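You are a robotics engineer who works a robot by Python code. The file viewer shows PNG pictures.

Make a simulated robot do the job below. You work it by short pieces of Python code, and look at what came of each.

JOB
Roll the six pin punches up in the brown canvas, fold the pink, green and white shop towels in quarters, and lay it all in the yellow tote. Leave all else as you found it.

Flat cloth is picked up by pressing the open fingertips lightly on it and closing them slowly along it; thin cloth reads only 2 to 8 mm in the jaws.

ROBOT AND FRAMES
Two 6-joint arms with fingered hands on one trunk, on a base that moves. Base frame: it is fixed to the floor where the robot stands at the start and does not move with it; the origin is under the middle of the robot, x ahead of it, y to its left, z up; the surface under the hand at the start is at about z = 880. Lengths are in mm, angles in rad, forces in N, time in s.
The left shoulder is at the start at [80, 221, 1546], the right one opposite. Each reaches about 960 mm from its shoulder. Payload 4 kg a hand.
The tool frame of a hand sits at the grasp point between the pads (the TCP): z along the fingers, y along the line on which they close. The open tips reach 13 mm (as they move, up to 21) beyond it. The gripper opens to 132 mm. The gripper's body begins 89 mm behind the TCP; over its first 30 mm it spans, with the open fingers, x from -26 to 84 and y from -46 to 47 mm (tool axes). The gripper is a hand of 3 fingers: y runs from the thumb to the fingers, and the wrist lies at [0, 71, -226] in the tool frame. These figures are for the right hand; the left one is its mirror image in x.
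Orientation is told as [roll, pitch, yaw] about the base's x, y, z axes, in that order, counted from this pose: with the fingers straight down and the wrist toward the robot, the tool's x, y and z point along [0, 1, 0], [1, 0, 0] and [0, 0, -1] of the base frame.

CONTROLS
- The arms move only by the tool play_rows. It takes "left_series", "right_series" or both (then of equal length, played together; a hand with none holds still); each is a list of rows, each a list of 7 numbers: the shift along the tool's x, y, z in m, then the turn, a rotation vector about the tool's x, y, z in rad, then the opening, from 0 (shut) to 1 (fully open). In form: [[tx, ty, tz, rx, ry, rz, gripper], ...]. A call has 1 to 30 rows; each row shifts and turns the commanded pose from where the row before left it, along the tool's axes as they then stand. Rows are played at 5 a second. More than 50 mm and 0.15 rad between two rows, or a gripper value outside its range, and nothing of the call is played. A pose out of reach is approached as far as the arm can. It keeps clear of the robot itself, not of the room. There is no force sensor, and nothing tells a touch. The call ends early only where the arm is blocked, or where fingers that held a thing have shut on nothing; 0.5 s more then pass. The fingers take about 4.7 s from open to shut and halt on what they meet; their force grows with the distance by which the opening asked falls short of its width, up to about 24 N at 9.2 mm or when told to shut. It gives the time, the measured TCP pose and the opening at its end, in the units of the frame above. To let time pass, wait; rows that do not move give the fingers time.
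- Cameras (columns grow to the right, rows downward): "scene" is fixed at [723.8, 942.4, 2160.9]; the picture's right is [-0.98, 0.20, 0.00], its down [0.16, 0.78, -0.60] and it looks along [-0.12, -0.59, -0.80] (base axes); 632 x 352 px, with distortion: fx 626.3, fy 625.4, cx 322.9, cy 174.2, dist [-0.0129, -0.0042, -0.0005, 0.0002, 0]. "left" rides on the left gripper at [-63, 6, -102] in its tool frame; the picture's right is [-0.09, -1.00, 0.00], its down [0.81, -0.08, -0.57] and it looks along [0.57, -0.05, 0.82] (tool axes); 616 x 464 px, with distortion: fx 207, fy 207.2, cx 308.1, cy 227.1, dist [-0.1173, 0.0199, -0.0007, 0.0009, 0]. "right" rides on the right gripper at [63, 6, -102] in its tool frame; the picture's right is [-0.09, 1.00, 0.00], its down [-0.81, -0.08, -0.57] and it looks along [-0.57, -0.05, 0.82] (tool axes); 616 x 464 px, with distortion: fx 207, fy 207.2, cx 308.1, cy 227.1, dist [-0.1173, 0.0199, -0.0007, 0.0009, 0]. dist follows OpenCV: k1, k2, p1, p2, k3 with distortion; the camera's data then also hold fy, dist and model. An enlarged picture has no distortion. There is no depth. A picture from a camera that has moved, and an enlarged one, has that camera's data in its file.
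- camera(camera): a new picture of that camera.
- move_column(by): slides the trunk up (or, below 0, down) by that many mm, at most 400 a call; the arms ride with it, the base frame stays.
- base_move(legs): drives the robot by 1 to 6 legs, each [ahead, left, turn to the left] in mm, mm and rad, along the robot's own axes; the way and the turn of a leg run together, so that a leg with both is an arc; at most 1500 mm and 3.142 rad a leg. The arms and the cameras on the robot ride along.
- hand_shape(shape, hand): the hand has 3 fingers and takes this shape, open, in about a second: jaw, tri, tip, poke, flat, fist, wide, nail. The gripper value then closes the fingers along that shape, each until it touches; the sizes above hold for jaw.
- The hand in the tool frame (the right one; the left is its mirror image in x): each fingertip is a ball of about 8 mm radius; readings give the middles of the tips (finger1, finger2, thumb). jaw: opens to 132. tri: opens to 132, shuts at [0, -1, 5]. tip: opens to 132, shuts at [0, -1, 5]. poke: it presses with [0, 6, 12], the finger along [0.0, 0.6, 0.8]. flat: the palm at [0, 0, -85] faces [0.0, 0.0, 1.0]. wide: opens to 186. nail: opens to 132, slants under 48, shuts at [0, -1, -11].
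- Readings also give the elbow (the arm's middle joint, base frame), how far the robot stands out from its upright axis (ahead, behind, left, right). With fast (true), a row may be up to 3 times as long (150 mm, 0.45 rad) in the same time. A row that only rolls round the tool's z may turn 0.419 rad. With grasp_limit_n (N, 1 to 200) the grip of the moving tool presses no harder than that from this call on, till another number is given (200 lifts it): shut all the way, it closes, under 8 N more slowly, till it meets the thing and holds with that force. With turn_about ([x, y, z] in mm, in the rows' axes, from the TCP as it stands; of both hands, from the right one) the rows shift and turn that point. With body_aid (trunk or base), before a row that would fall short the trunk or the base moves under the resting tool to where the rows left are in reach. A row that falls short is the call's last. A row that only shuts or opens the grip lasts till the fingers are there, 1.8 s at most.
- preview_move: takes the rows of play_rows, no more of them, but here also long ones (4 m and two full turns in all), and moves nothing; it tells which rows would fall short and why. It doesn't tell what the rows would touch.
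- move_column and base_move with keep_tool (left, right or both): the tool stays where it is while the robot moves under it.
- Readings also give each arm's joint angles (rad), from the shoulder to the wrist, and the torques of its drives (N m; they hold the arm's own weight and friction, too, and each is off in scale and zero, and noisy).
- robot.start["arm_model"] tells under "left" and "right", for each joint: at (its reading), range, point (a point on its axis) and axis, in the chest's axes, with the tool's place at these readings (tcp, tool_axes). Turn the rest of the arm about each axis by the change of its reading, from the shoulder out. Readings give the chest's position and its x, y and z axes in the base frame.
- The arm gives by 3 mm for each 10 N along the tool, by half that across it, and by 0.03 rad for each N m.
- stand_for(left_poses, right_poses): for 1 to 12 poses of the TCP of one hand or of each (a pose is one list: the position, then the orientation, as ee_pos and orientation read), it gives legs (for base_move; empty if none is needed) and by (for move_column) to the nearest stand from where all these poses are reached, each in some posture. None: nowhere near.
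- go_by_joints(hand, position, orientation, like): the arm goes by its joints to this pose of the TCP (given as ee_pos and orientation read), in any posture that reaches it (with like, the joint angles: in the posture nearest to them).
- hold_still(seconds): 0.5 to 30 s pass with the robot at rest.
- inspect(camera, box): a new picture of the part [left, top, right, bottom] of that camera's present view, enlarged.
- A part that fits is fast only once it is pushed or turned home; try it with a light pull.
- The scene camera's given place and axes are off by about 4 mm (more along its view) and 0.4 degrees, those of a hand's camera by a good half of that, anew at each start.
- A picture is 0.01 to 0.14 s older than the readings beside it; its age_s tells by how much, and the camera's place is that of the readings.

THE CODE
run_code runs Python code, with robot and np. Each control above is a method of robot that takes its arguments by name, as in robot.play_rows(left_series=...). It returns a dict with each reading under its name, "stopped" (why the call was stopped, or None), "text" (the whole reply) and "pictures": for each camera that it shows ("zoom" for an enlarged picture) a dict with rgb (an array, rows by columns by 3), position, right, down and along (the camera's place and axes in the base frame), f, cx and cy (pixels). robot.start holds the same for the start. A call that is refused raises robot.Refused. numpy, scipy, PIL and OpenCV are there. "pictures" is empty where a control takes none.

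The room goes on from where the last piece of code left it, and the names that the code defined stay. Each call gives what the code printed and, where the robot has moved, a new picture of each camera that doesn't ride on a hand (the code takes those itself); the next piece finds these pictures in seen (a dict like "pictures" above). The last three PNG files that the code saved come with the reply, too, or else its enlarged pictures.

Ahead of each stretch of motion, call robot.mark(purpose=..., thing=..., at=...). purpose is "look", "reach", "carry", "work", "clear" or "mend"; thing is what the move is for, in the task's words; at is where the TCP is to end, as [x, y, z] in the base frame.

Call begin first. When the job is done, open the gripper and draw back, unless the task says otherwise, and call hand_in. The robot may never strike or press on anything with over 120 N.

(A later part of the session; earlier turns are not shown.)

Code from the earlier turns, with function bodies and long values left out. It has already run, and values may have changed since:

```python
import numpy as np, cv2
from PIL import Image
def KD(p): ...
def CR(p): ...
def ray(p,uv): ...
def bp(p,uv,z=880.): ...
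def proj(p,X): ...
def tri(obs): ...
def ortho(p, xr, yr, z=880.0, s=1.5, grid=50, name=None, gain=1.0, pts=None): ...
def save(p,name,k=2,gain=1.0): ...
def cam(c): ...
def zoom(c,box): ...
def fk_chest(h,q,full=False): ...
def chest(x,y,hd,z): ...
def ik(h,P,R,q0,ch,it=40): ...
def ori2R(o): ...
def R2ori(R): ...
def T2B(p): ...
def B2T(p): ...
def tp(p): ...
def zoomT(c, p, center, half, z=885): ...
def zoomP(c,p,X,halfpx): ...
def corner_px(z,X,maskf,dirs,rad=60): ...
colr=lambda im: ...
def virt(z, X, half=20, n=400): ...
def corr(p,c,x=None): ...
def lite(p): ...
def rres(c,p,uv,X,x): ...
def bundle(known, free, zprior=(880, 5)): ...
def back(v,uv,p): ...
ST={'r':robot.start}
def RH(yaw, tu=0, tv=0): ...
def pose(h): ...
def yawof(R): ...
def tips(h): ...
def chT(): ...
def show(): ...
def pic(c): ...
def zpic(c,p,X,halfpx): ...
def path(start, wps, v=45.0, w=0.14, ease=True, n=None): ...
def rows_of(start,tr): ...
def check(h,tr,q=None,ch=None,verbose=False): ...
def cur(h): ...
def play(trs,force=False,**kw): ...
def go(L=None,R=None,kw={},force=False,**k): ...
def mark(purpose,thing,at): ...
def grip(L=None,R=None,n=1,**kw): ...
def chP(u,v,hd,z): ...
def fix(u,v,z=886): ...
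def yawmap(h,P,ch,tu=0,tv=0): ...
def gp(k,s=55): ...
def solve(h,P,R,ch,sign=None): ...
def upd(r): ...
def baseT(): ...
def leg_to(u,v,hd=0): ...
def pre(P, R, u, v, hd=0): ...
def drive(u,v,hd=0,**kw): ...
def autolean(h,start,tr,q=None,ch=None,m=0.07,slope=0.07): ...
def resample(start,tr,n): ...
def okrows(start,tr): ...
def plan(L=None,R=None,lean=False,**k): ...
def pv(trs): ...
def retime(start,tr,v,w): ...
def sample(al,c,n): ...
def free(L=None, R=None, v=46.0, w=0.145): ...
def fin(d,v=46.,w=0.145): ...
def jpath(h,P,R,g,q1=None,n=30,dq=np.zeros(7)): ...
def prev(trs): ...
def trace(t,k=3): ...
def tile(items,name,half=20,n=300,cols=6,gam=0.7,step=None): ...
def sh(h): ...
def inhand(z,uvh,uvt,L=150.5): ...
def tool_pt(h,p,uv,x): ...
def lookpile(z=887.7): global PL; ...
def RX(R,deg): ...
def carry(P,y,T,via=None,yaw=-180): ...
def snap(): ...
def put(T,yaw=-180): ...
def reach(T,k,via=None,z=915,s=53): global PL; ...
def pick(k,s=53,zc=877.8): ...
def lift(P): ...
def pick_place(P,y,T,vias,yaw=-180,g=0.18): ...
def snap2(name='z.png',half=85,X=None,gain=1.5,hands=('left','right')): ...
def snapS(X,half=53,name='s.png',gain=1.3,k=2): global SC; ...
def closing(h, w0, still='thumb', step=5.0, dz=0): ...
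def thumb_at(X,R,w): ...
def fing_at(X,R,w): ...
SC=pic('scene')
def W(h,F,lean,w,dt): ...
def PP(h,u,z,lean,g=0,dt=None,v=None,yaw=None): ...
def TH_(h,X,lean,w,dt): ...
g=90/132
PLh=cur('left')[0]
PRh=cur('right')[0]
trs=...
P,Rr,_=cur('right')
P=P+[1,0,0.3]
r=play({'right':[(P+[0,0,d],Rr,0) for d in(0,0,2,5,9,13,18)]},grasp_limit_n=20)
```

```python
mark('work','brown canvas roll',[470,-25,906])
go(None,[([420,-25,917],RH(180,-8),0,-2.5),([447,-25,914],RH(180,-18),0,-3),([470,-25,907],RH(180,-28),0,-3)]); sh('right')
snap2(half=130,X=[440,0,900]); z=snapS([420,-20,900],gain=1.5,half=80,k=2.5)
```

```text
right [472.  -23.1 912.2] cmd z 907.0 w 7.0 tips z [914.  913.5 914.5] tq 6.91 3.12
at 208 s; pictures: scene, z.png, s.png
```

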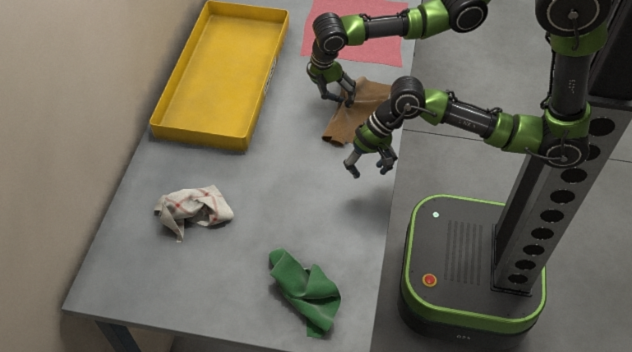

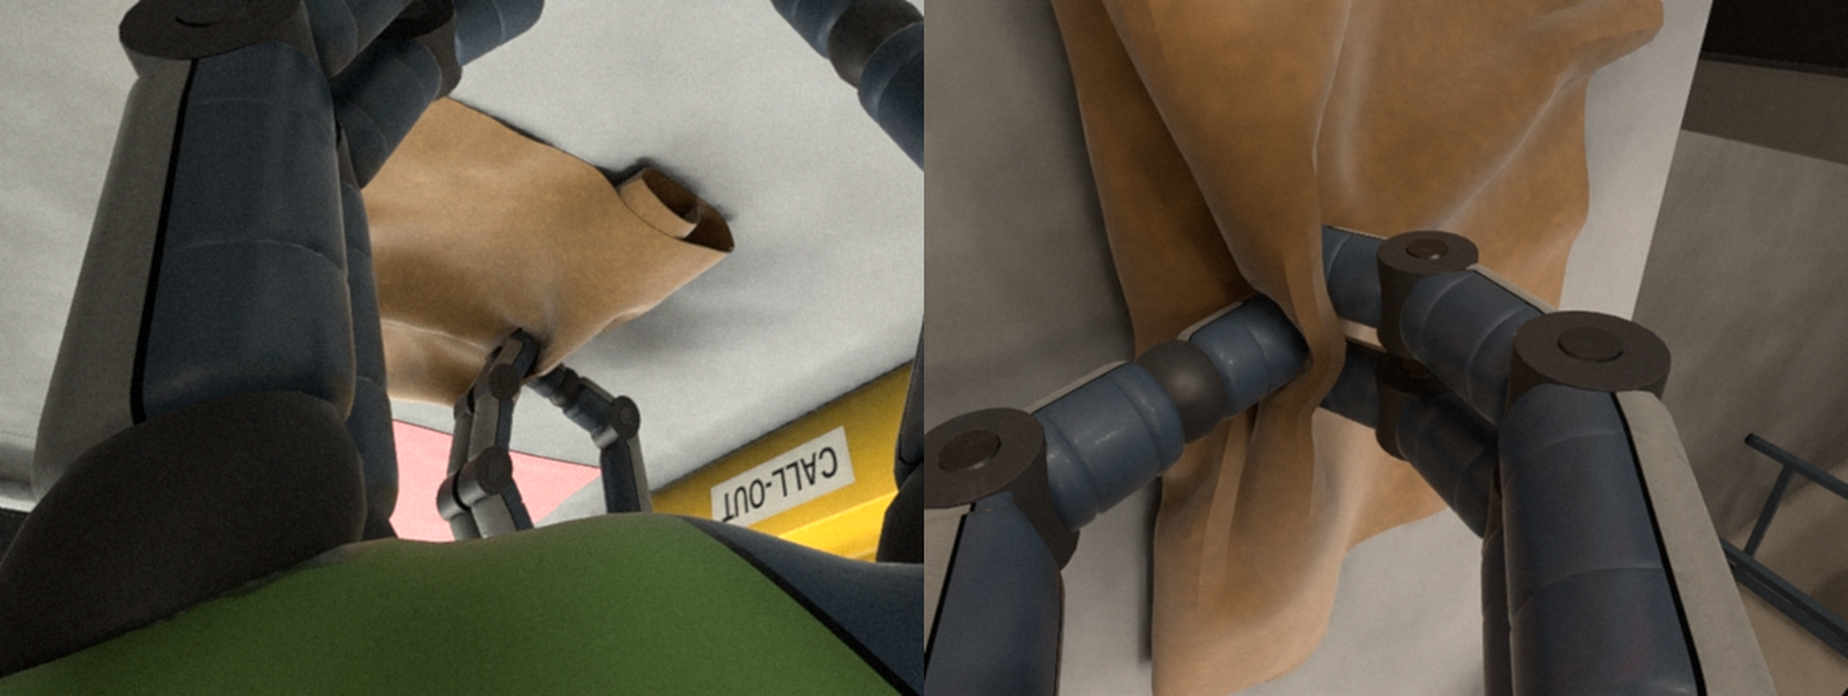

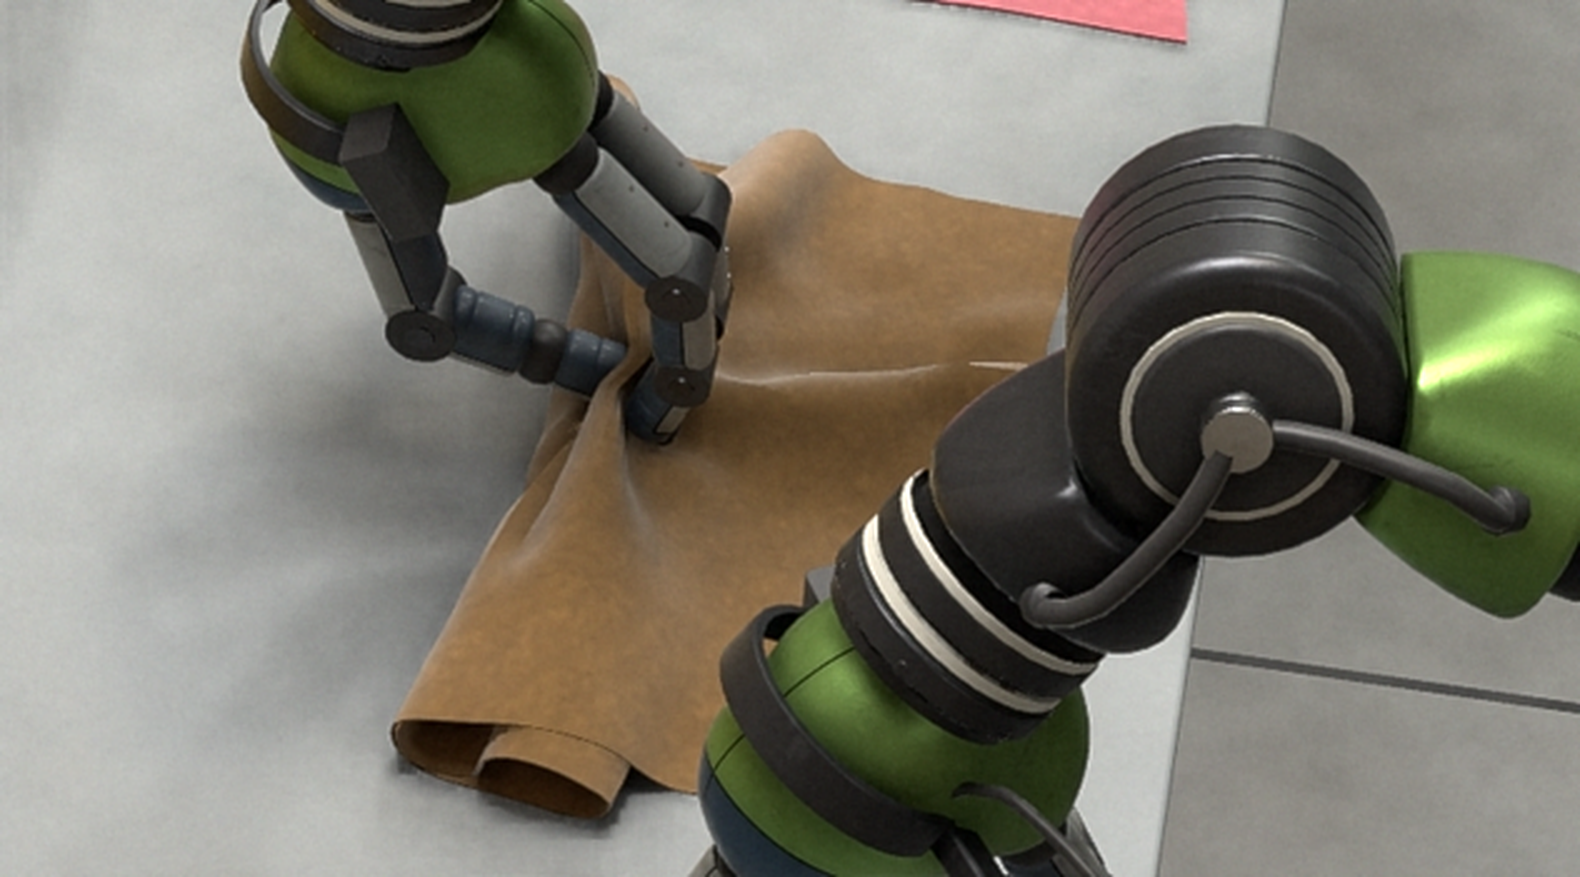

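```python
go(None,[([468,-25,917],RH(180,-20),0,-2),([460,-25,926],RH(180,-8),0,-2.5),([456,-25,937],RH(180,0),0,-3)]); sh('right'); print(ST['r']['right_fingertips'])
snap2(half=150,X=[456,-10,905]); z=snapS([430,-20,900],gain=1.5,half=80,k=2.5)
```

```text
right [457.5 -24.6 933.8] cmd z 937.0 w 5.1 tips z [928.6 928.9 935.3] tq 11.5 9.19 
[[11.8, 9.1, 5.3], [-12.5, 10.6, 4.9], [0.0, -2.3, -1.5]]
at 211 s; pictures: scene, z.png, s.png
```

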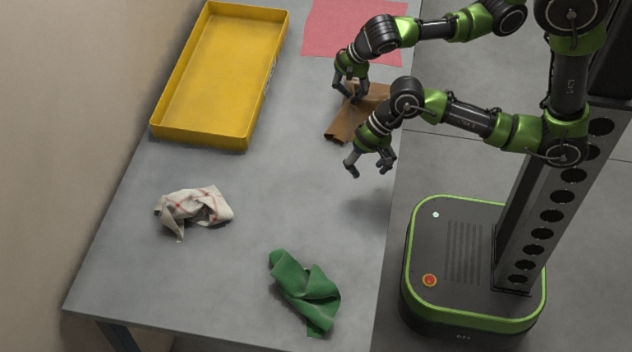

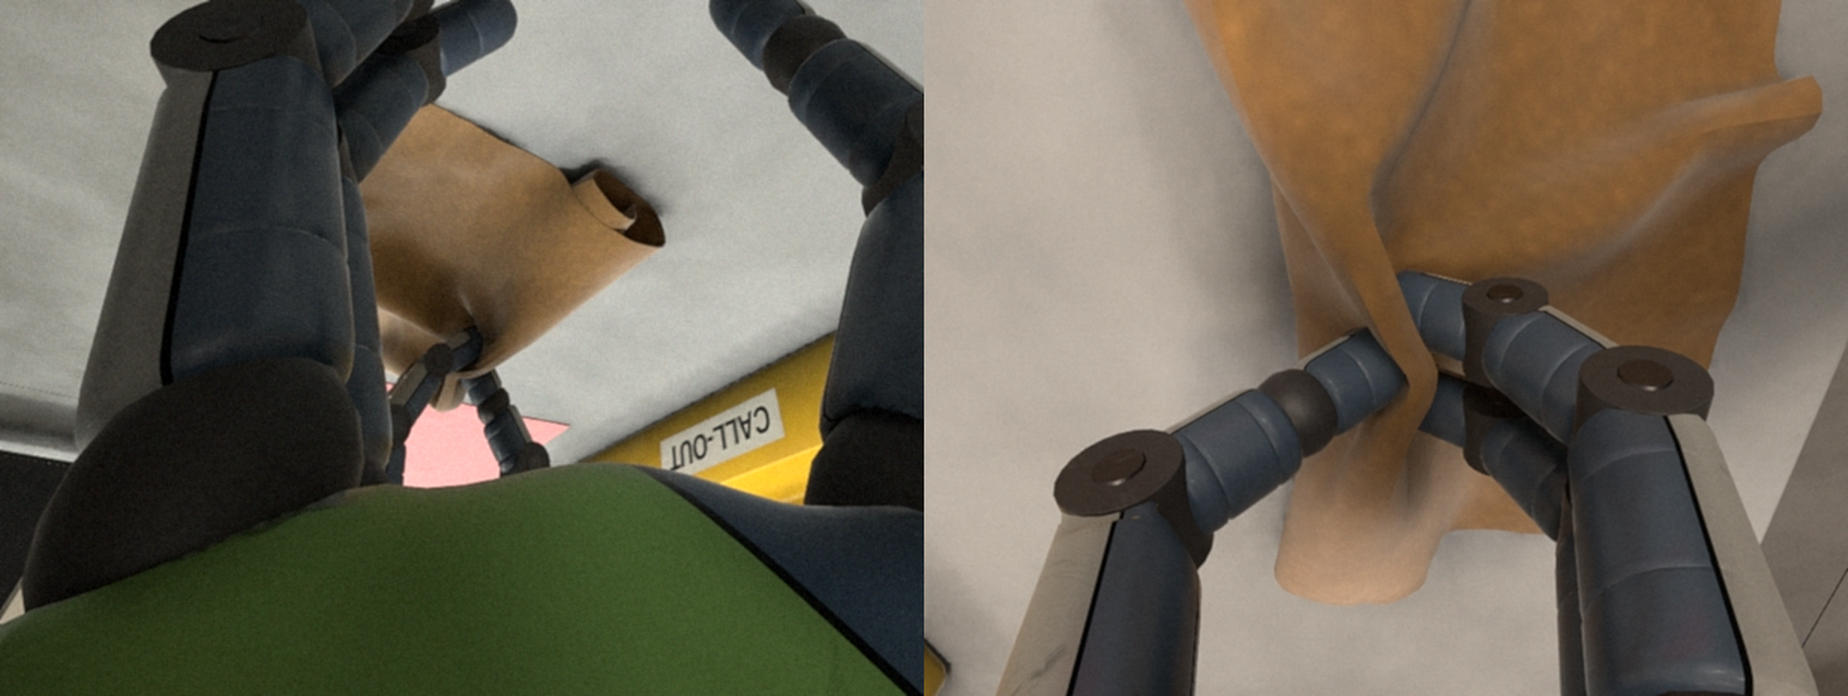

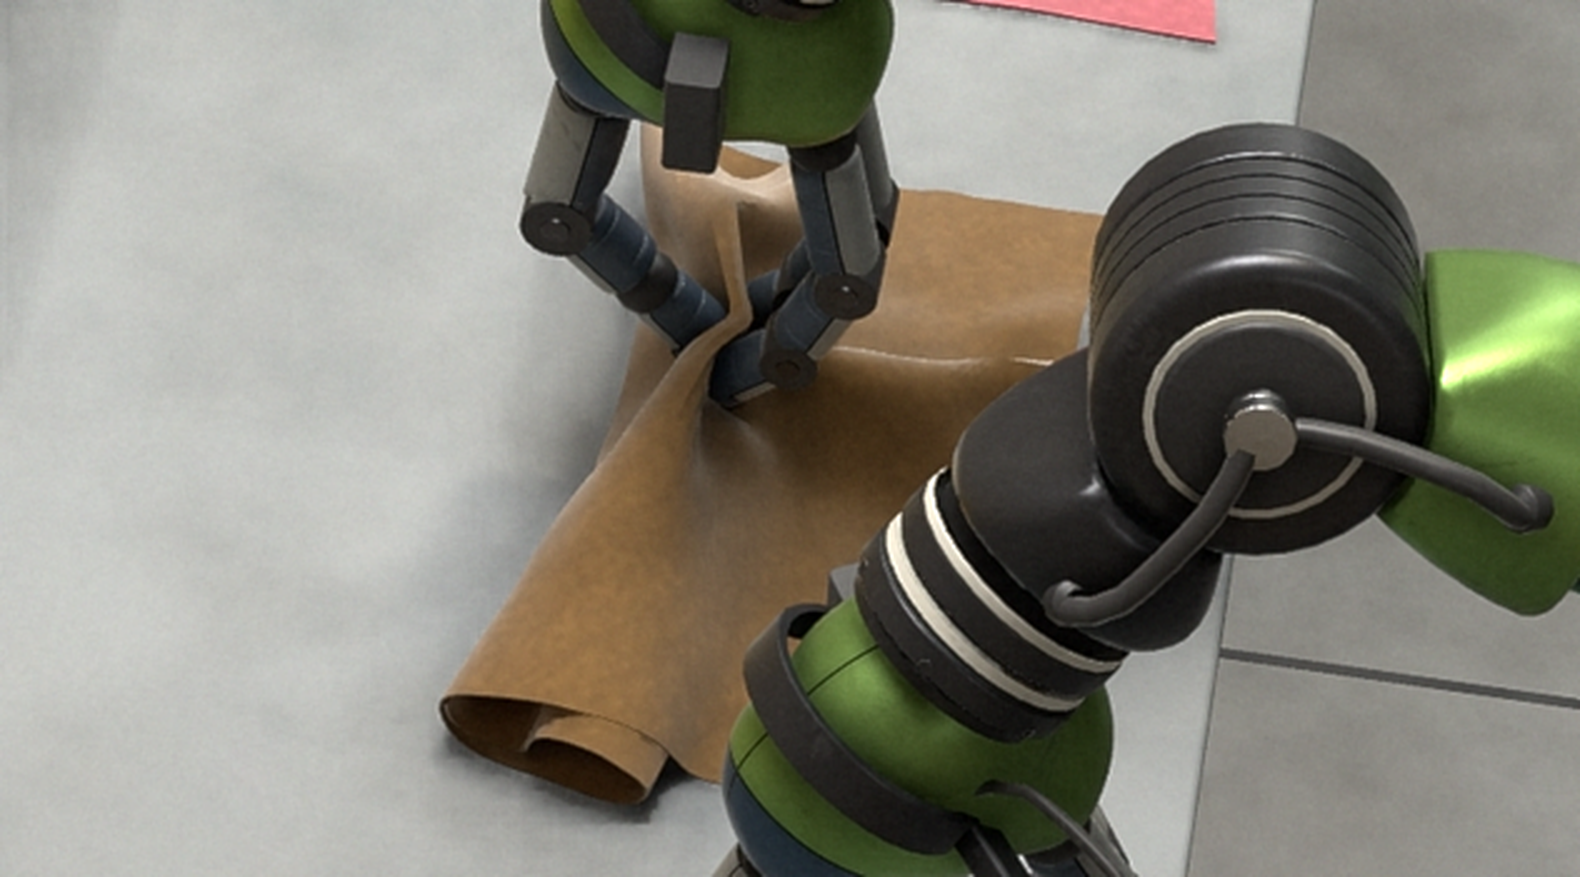

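```python
PR=pic('right'); save(PR,'r.png',2,1.4); PL=pic('left'); save(PL,'l.png',2,1.4)
z=zpic('scene',SC,[450,-40,900],53); save(z,'s.png',2.5,1.5)
```

```text
at 211 s; pictures: r.png, l.png, s.png
```

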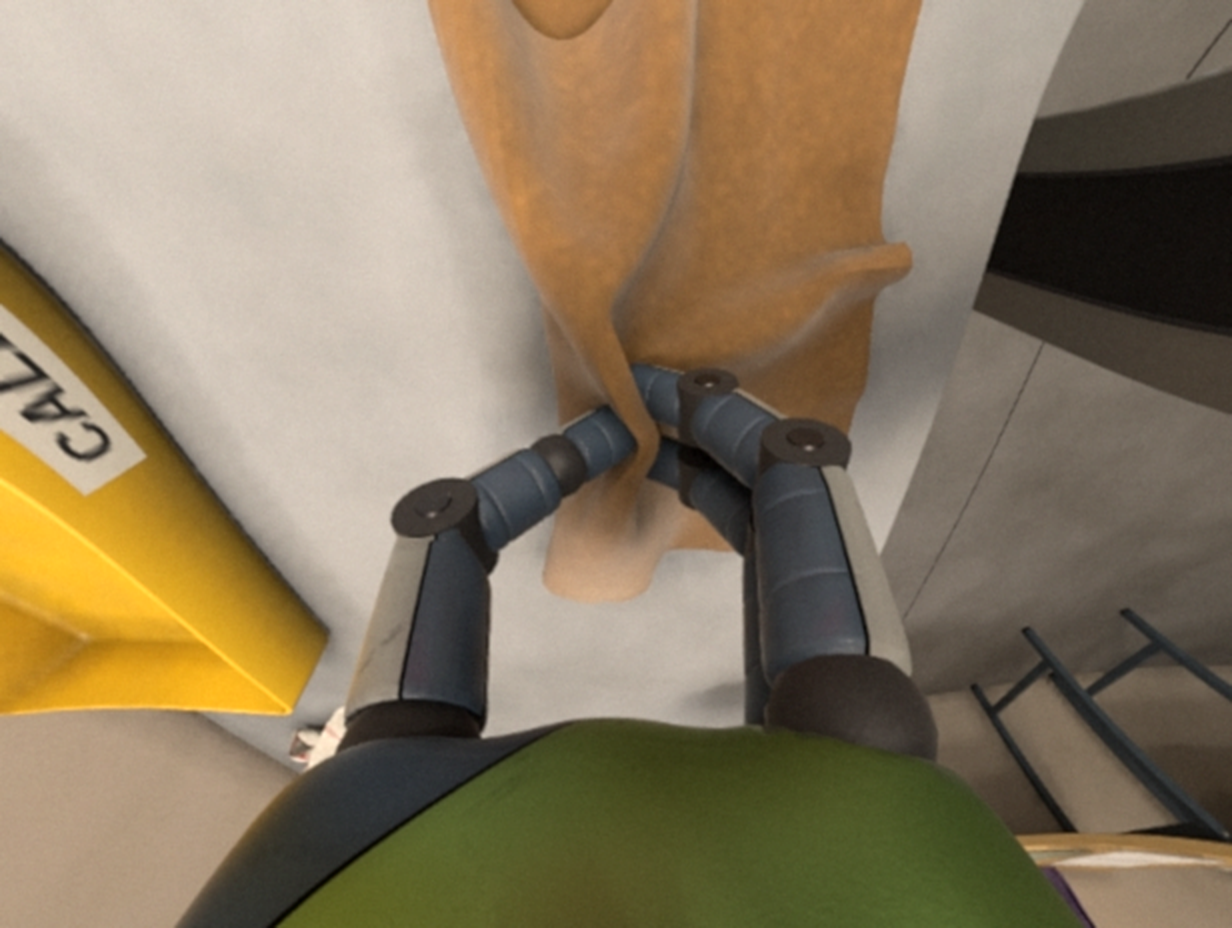

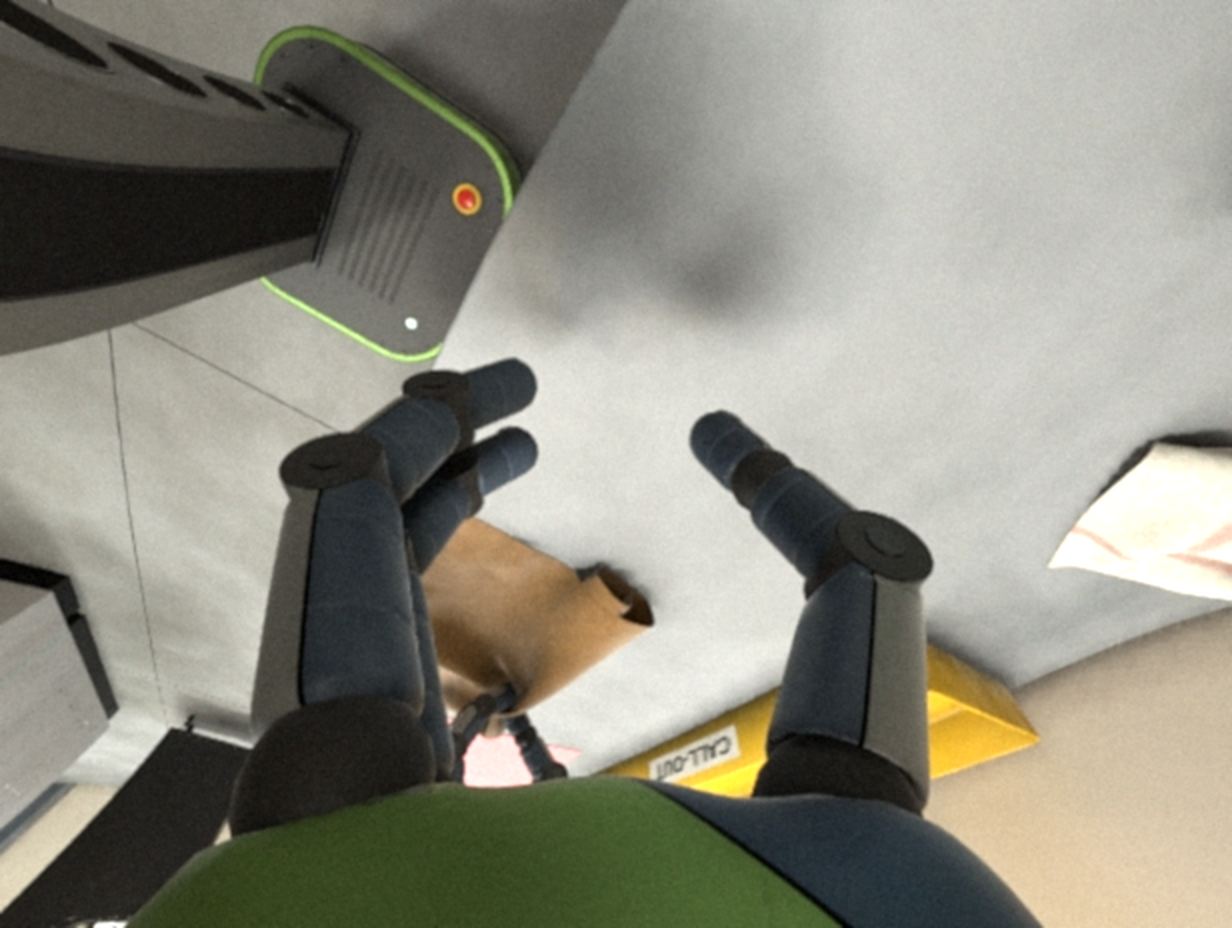

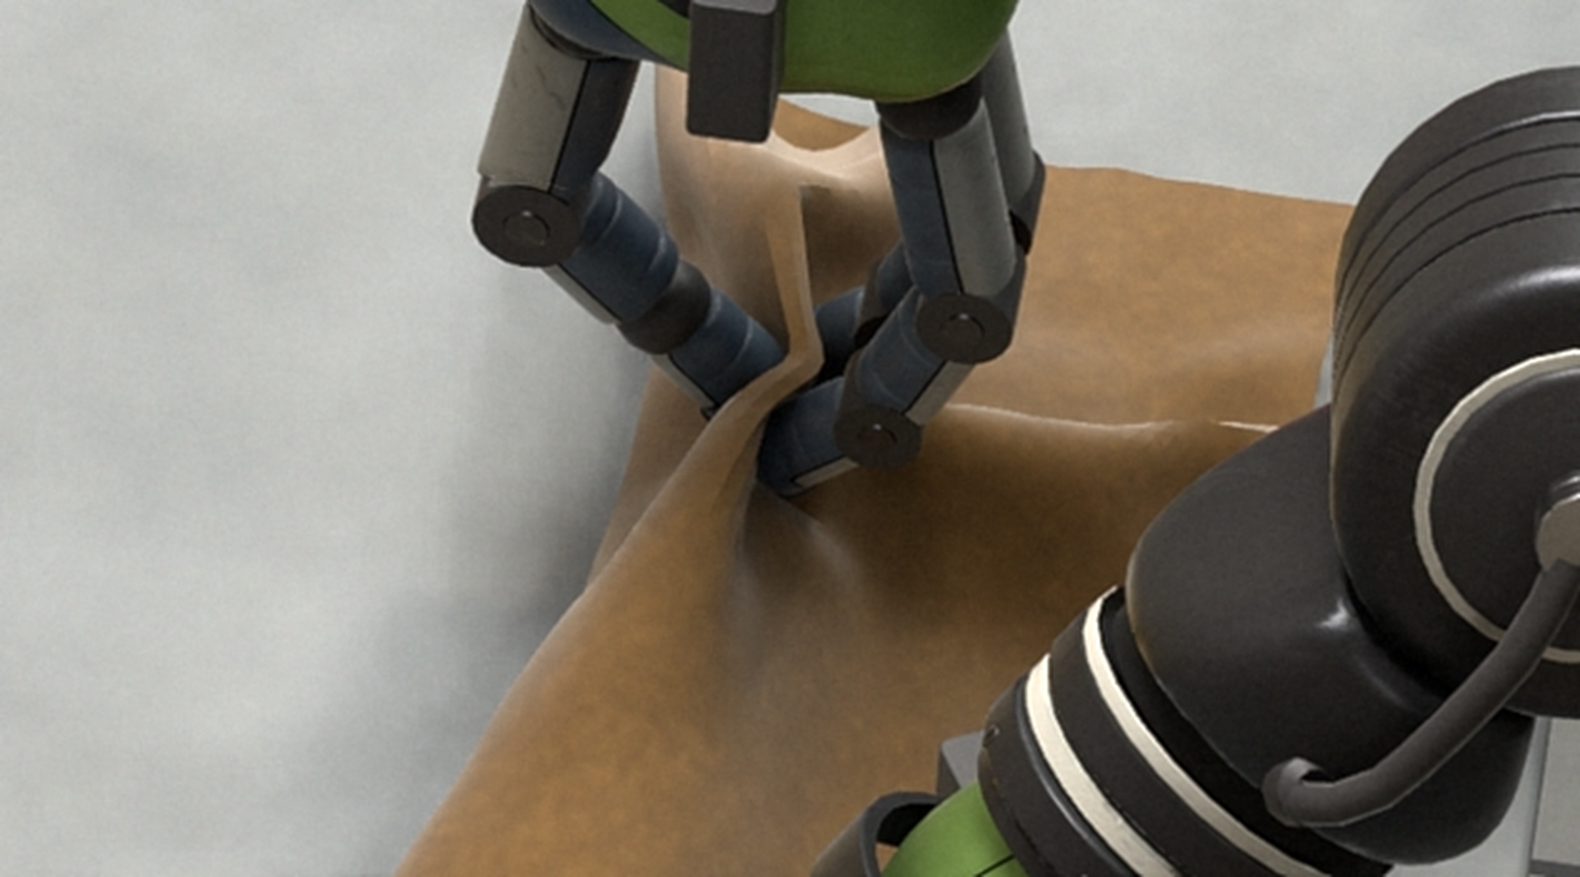

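```python
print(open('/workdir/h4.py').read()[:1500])
import inspect as _i
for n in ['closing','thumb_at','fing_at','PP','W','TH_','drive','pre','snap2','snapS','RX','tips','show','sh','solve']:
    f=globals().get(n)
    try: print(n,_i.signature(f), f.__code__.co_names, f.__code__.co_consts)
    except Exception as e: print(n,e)
show()
```

```text
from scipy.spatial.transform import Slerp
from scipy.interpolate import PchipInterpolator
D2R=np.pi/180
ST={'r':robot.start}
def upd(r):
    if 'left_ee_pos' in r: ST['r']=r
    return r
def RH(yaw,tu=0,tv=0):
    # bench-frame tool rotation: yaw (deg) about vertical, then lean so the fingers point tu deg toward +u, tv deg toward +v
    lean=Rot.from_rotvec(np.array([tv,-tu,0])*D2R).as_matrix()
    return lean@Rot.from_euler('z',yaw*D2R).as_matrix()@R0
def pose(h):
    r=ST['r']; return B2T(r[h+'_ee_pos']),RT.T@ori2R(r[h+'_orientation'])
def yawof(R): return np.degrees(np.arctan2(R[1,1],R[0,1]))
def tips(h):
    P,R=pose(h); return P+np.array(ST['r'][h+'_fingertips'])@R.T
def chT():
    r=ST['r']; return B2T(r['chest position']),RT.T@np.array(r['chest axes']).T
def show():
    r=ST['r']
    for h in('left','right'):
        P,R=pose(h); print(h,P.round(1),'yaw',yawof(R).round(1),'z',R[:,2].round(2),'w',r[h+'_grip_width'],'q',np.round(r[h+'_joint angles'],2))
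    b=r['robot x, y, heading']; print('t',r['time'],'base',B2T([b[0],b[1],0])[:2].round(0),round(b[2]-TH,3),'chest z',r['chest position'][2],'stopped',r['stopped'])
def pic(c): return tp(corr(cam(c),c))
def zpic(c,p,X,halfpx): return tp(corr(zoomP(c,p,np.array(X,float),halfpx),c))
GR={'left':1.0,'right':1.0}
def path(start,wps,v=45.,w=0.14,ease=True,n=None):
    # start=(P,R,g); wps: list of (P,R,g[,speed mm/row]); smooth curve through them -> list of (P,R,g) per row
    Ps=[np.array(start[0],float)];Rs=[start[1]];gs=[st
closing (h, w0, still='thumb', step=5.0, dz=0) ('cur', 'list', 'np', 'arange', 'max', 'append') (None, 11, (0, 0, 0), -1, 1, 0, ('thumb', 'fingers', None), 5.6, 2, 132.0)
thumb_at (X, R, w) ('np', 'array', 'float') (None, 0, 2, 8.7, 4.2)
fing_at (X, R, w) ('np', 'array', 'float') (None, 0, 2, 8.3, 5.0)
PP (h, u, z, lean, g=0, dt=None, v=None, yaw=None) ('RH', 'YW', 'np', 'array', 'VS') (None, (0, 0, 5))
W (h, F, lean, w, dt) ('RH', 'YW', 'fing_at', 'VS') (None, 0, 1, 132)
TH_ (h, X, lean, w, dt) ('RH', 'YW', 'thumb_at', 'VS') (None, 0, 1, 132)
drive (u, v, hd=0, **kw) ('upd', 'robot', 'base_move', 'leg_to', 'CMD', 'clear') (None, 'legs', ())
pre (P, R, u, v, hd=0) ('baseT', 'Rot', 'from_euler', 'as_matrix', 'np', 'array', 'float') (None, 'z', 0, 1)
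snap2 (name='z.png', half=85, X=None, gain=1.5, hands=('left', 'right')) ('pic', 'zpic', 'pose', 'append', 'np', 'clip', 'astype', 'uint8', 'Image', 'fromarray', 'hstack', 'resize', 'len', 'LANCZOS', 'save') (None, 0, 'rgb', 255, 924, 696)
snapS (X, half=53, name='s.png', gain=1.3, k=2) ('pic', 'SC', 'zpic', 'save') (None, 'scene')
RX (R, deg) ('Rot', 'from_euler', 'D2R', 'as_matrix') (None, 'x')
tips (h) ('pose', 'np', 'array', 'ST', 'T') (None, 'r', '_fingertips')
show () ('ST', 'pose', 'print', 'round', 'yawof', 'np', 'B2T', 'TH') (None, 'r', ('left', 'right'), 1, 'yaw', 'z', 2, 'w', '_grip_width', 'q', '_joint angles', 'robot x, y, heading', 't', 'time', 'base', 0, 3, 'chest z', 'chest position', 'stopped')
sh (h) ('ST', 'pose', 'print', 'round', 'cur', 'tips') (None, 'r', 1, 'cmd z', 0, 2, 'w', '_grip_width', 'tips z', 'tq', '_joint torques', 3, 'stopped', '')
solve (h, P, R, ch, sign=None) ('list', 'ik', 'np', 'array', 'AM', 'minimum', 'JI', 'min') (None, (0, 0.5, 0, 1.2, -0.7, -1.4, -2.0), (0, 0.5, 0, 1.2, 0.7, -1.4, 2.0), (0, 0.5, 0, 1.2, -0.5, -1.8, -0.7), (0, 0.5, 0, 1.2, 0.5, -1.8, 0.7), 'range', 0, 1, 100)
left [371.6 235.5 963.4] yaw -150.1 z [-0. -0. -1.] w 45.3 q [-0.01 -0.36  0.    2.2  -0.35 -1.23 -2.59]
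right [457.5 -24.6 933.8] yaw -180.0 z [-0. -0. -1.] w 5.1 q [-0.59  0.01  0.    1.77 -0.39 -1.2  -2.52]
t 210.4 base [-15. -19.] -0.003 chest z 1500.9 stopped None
at 211 s; pictures: none, as the robot has not moved
```

```python
S=pic('scene'); save(S,'s.png',2,1.2)
L=pic('left'); Rr=pic('right')
im=np.hstack([L['rgb'],Rr['rgb']]); Image.fromarray(np.clip(im*1.3,0,255).astype(np.uint8)).resize((1848,696),Image.LANCZOS).save('h.png')
z=zpic('left',L,(440,-20,905),70); save(z,'z.png',2,1.5)
print(L['position'],Rr['position'])
```

```text
[ 336.88911318  290.78250427 1064.59863086] [ 451.91667585  -92.798799   1042.44782953]
at 211 s; pictures: s.png, h.png, z.png
```

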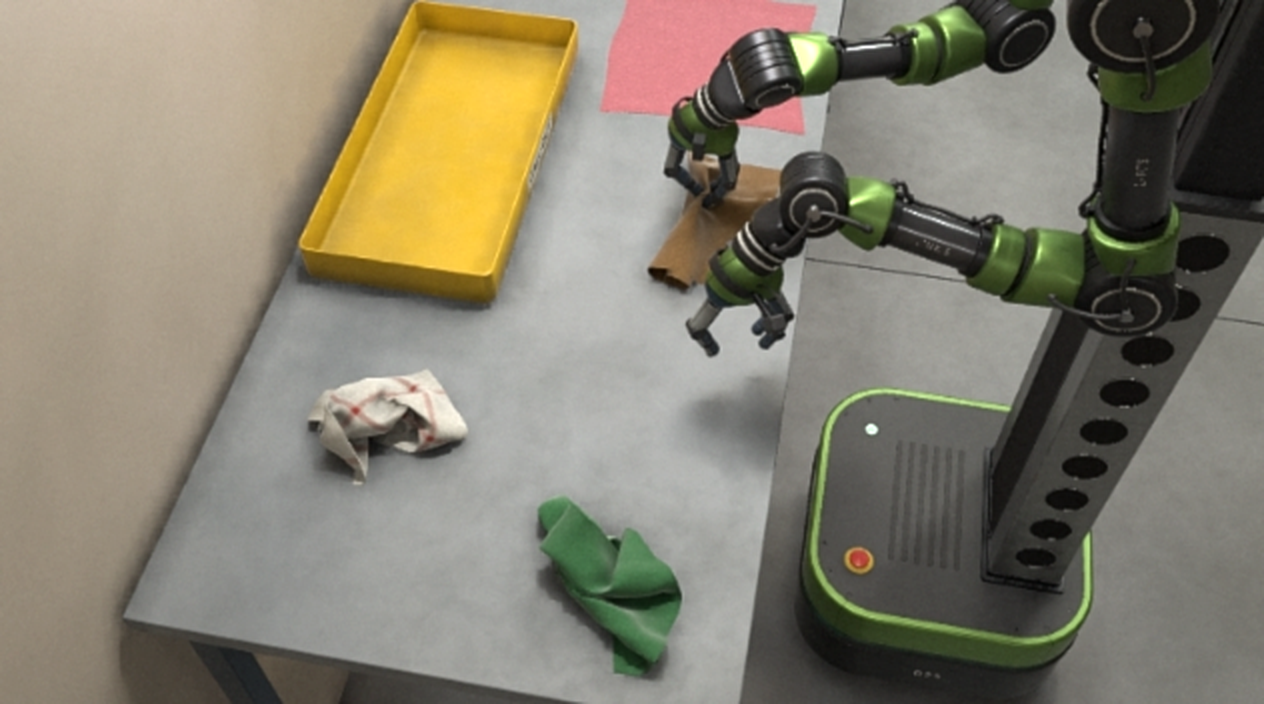

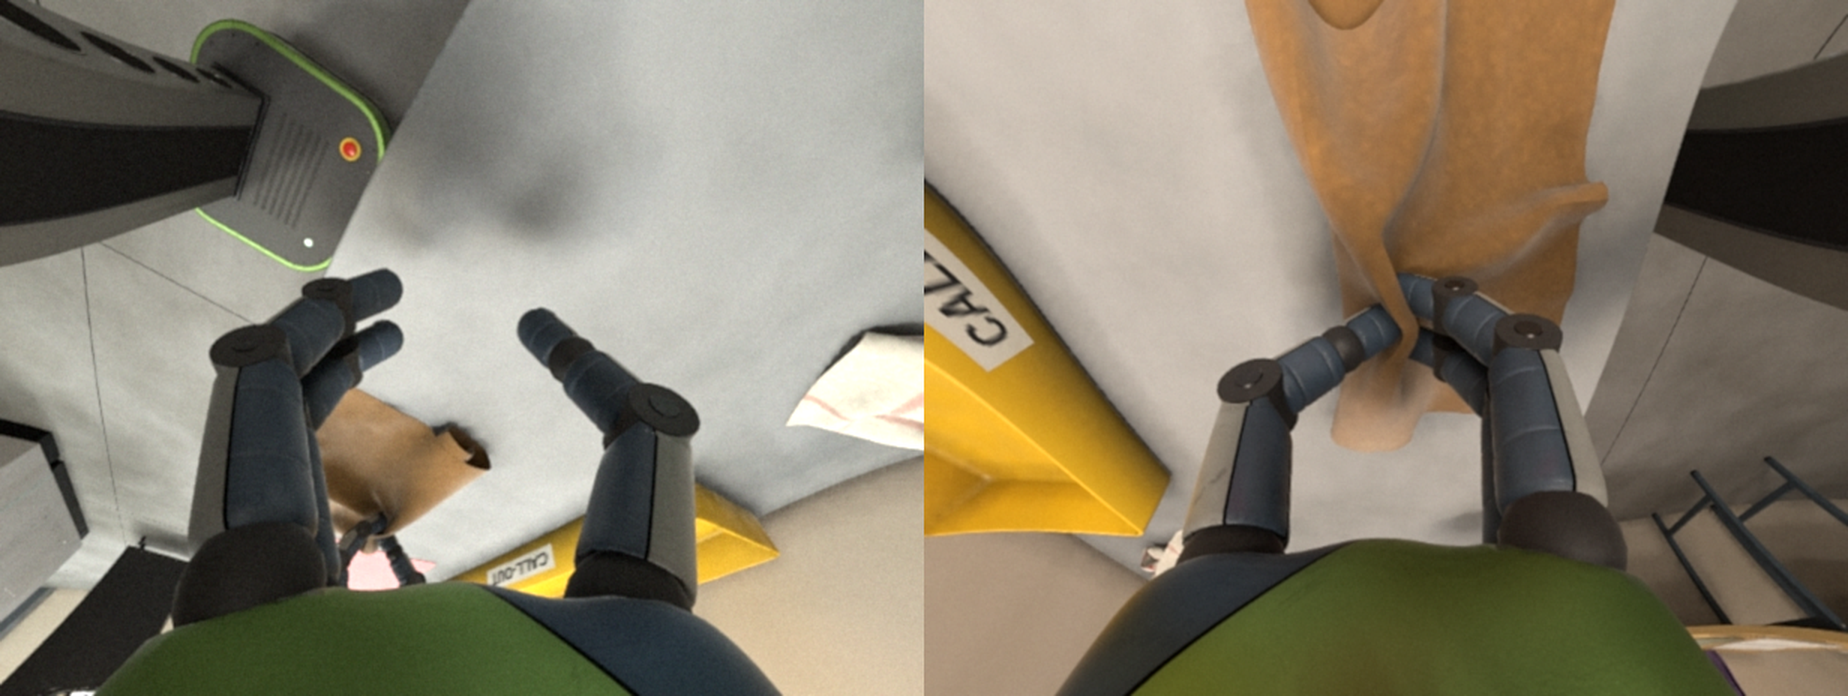

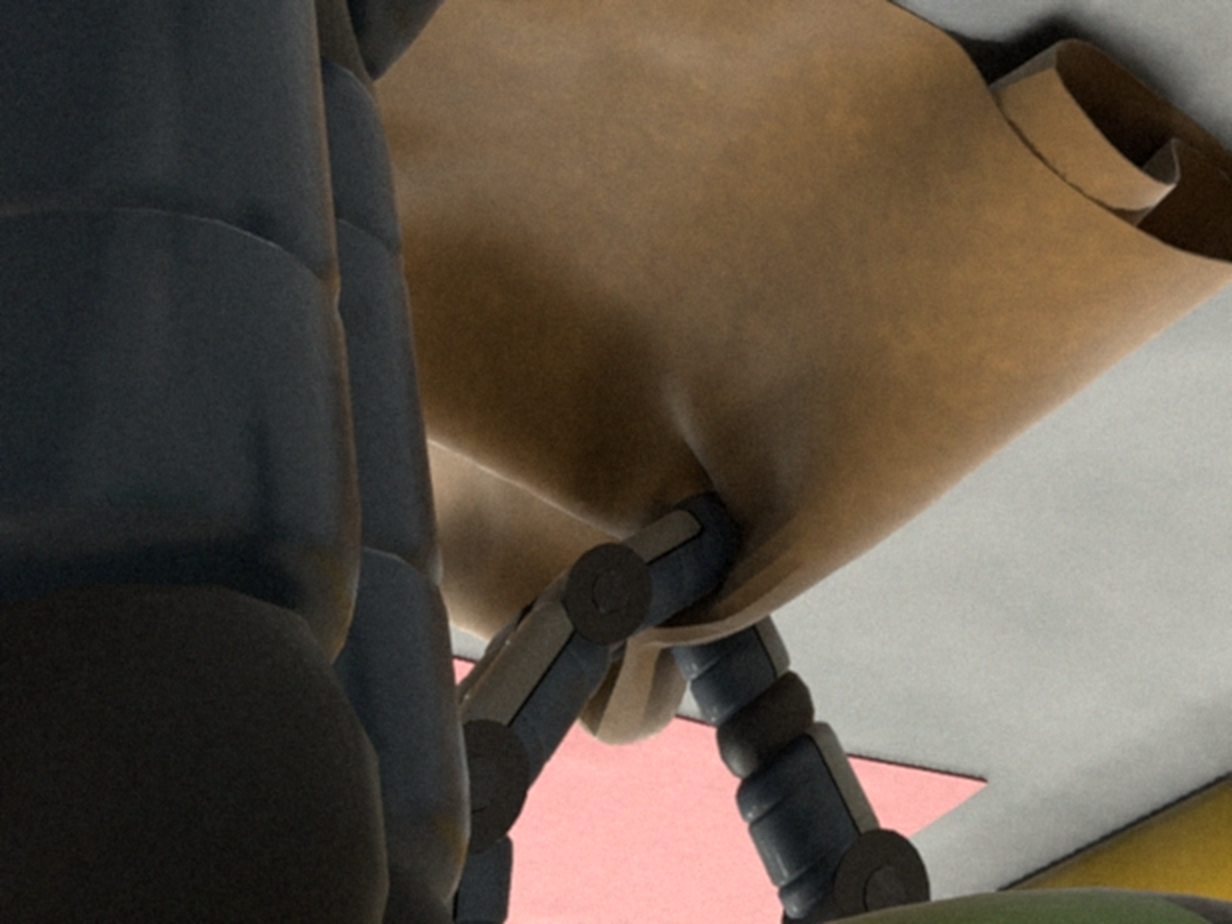

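```python
z=zpic('scene',S,(440,-20,905),53); save(z,'s.png',2,1.4)
z2=zpic('left',L,(470,100,890),35); save(z2,'z.png',2,2.2)
z3=zpic('right',Rr,(450,90,890),60); save(z3,'z3.png',2,1.2)
print(z['rgb'].shape)
```

```text
(351, 632, 3)
at 211 s; pictures: s.png, z.png, z3.png
```

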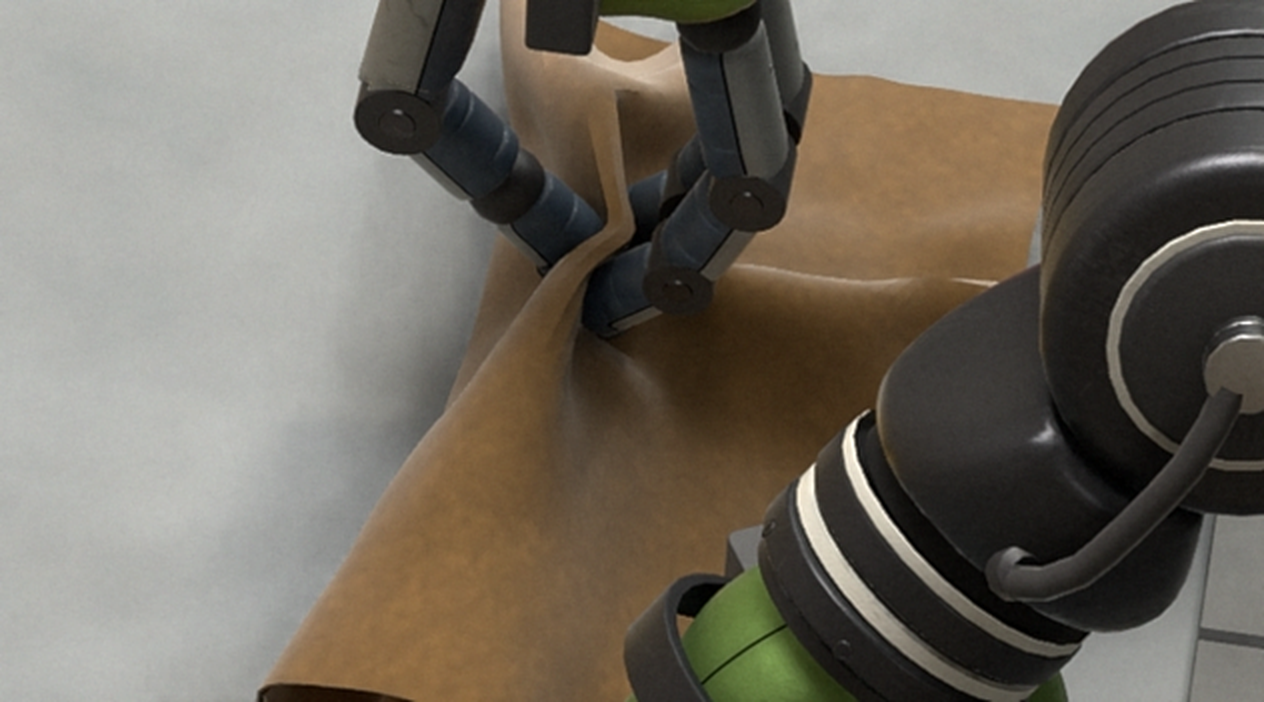

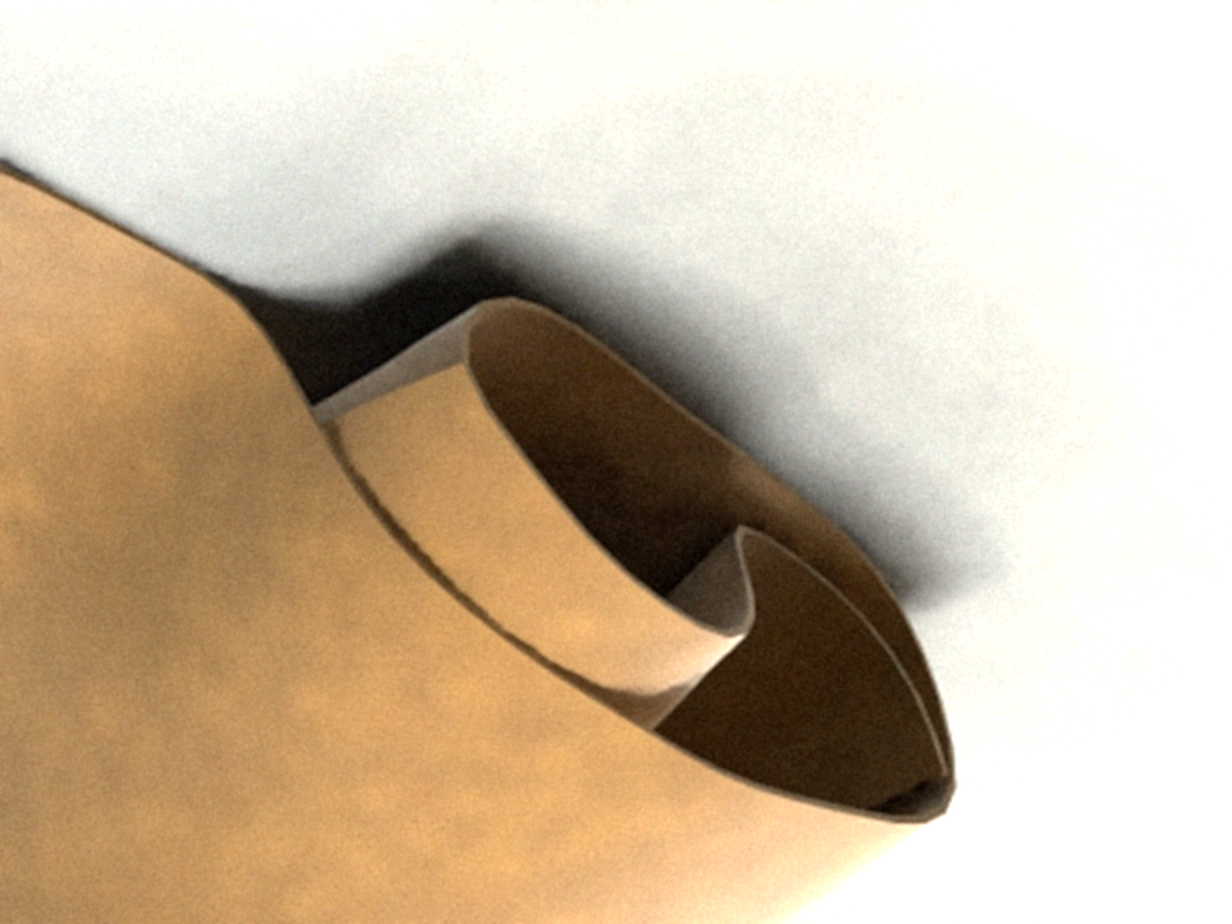

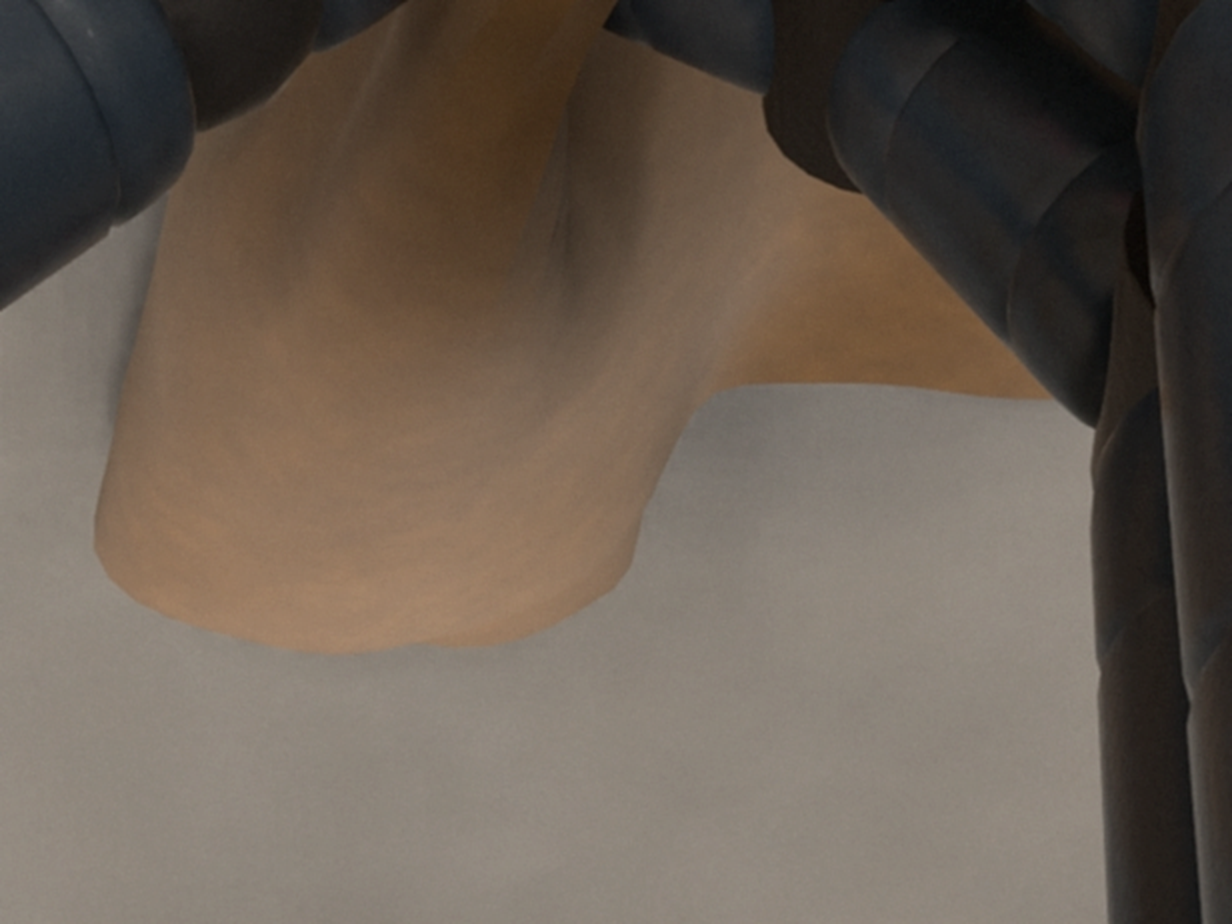

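```python
za=zpic('left',L,(460,-140,915),30); save(za,'z.png',2,1.6)
zb=zpic('scene',S,(460,-140,915),53); save(zb,'s.png',2,1.5)
zc=zpic('right',Rr,(458,-135,910),80); save(zc,'z3.png',2,1.2)
print(proj(Rr,(458,-135,910)))
```

```text
[286.28154913  -5.85380266]
at 211 s; pictures: z.png, s.png, z3.png
```

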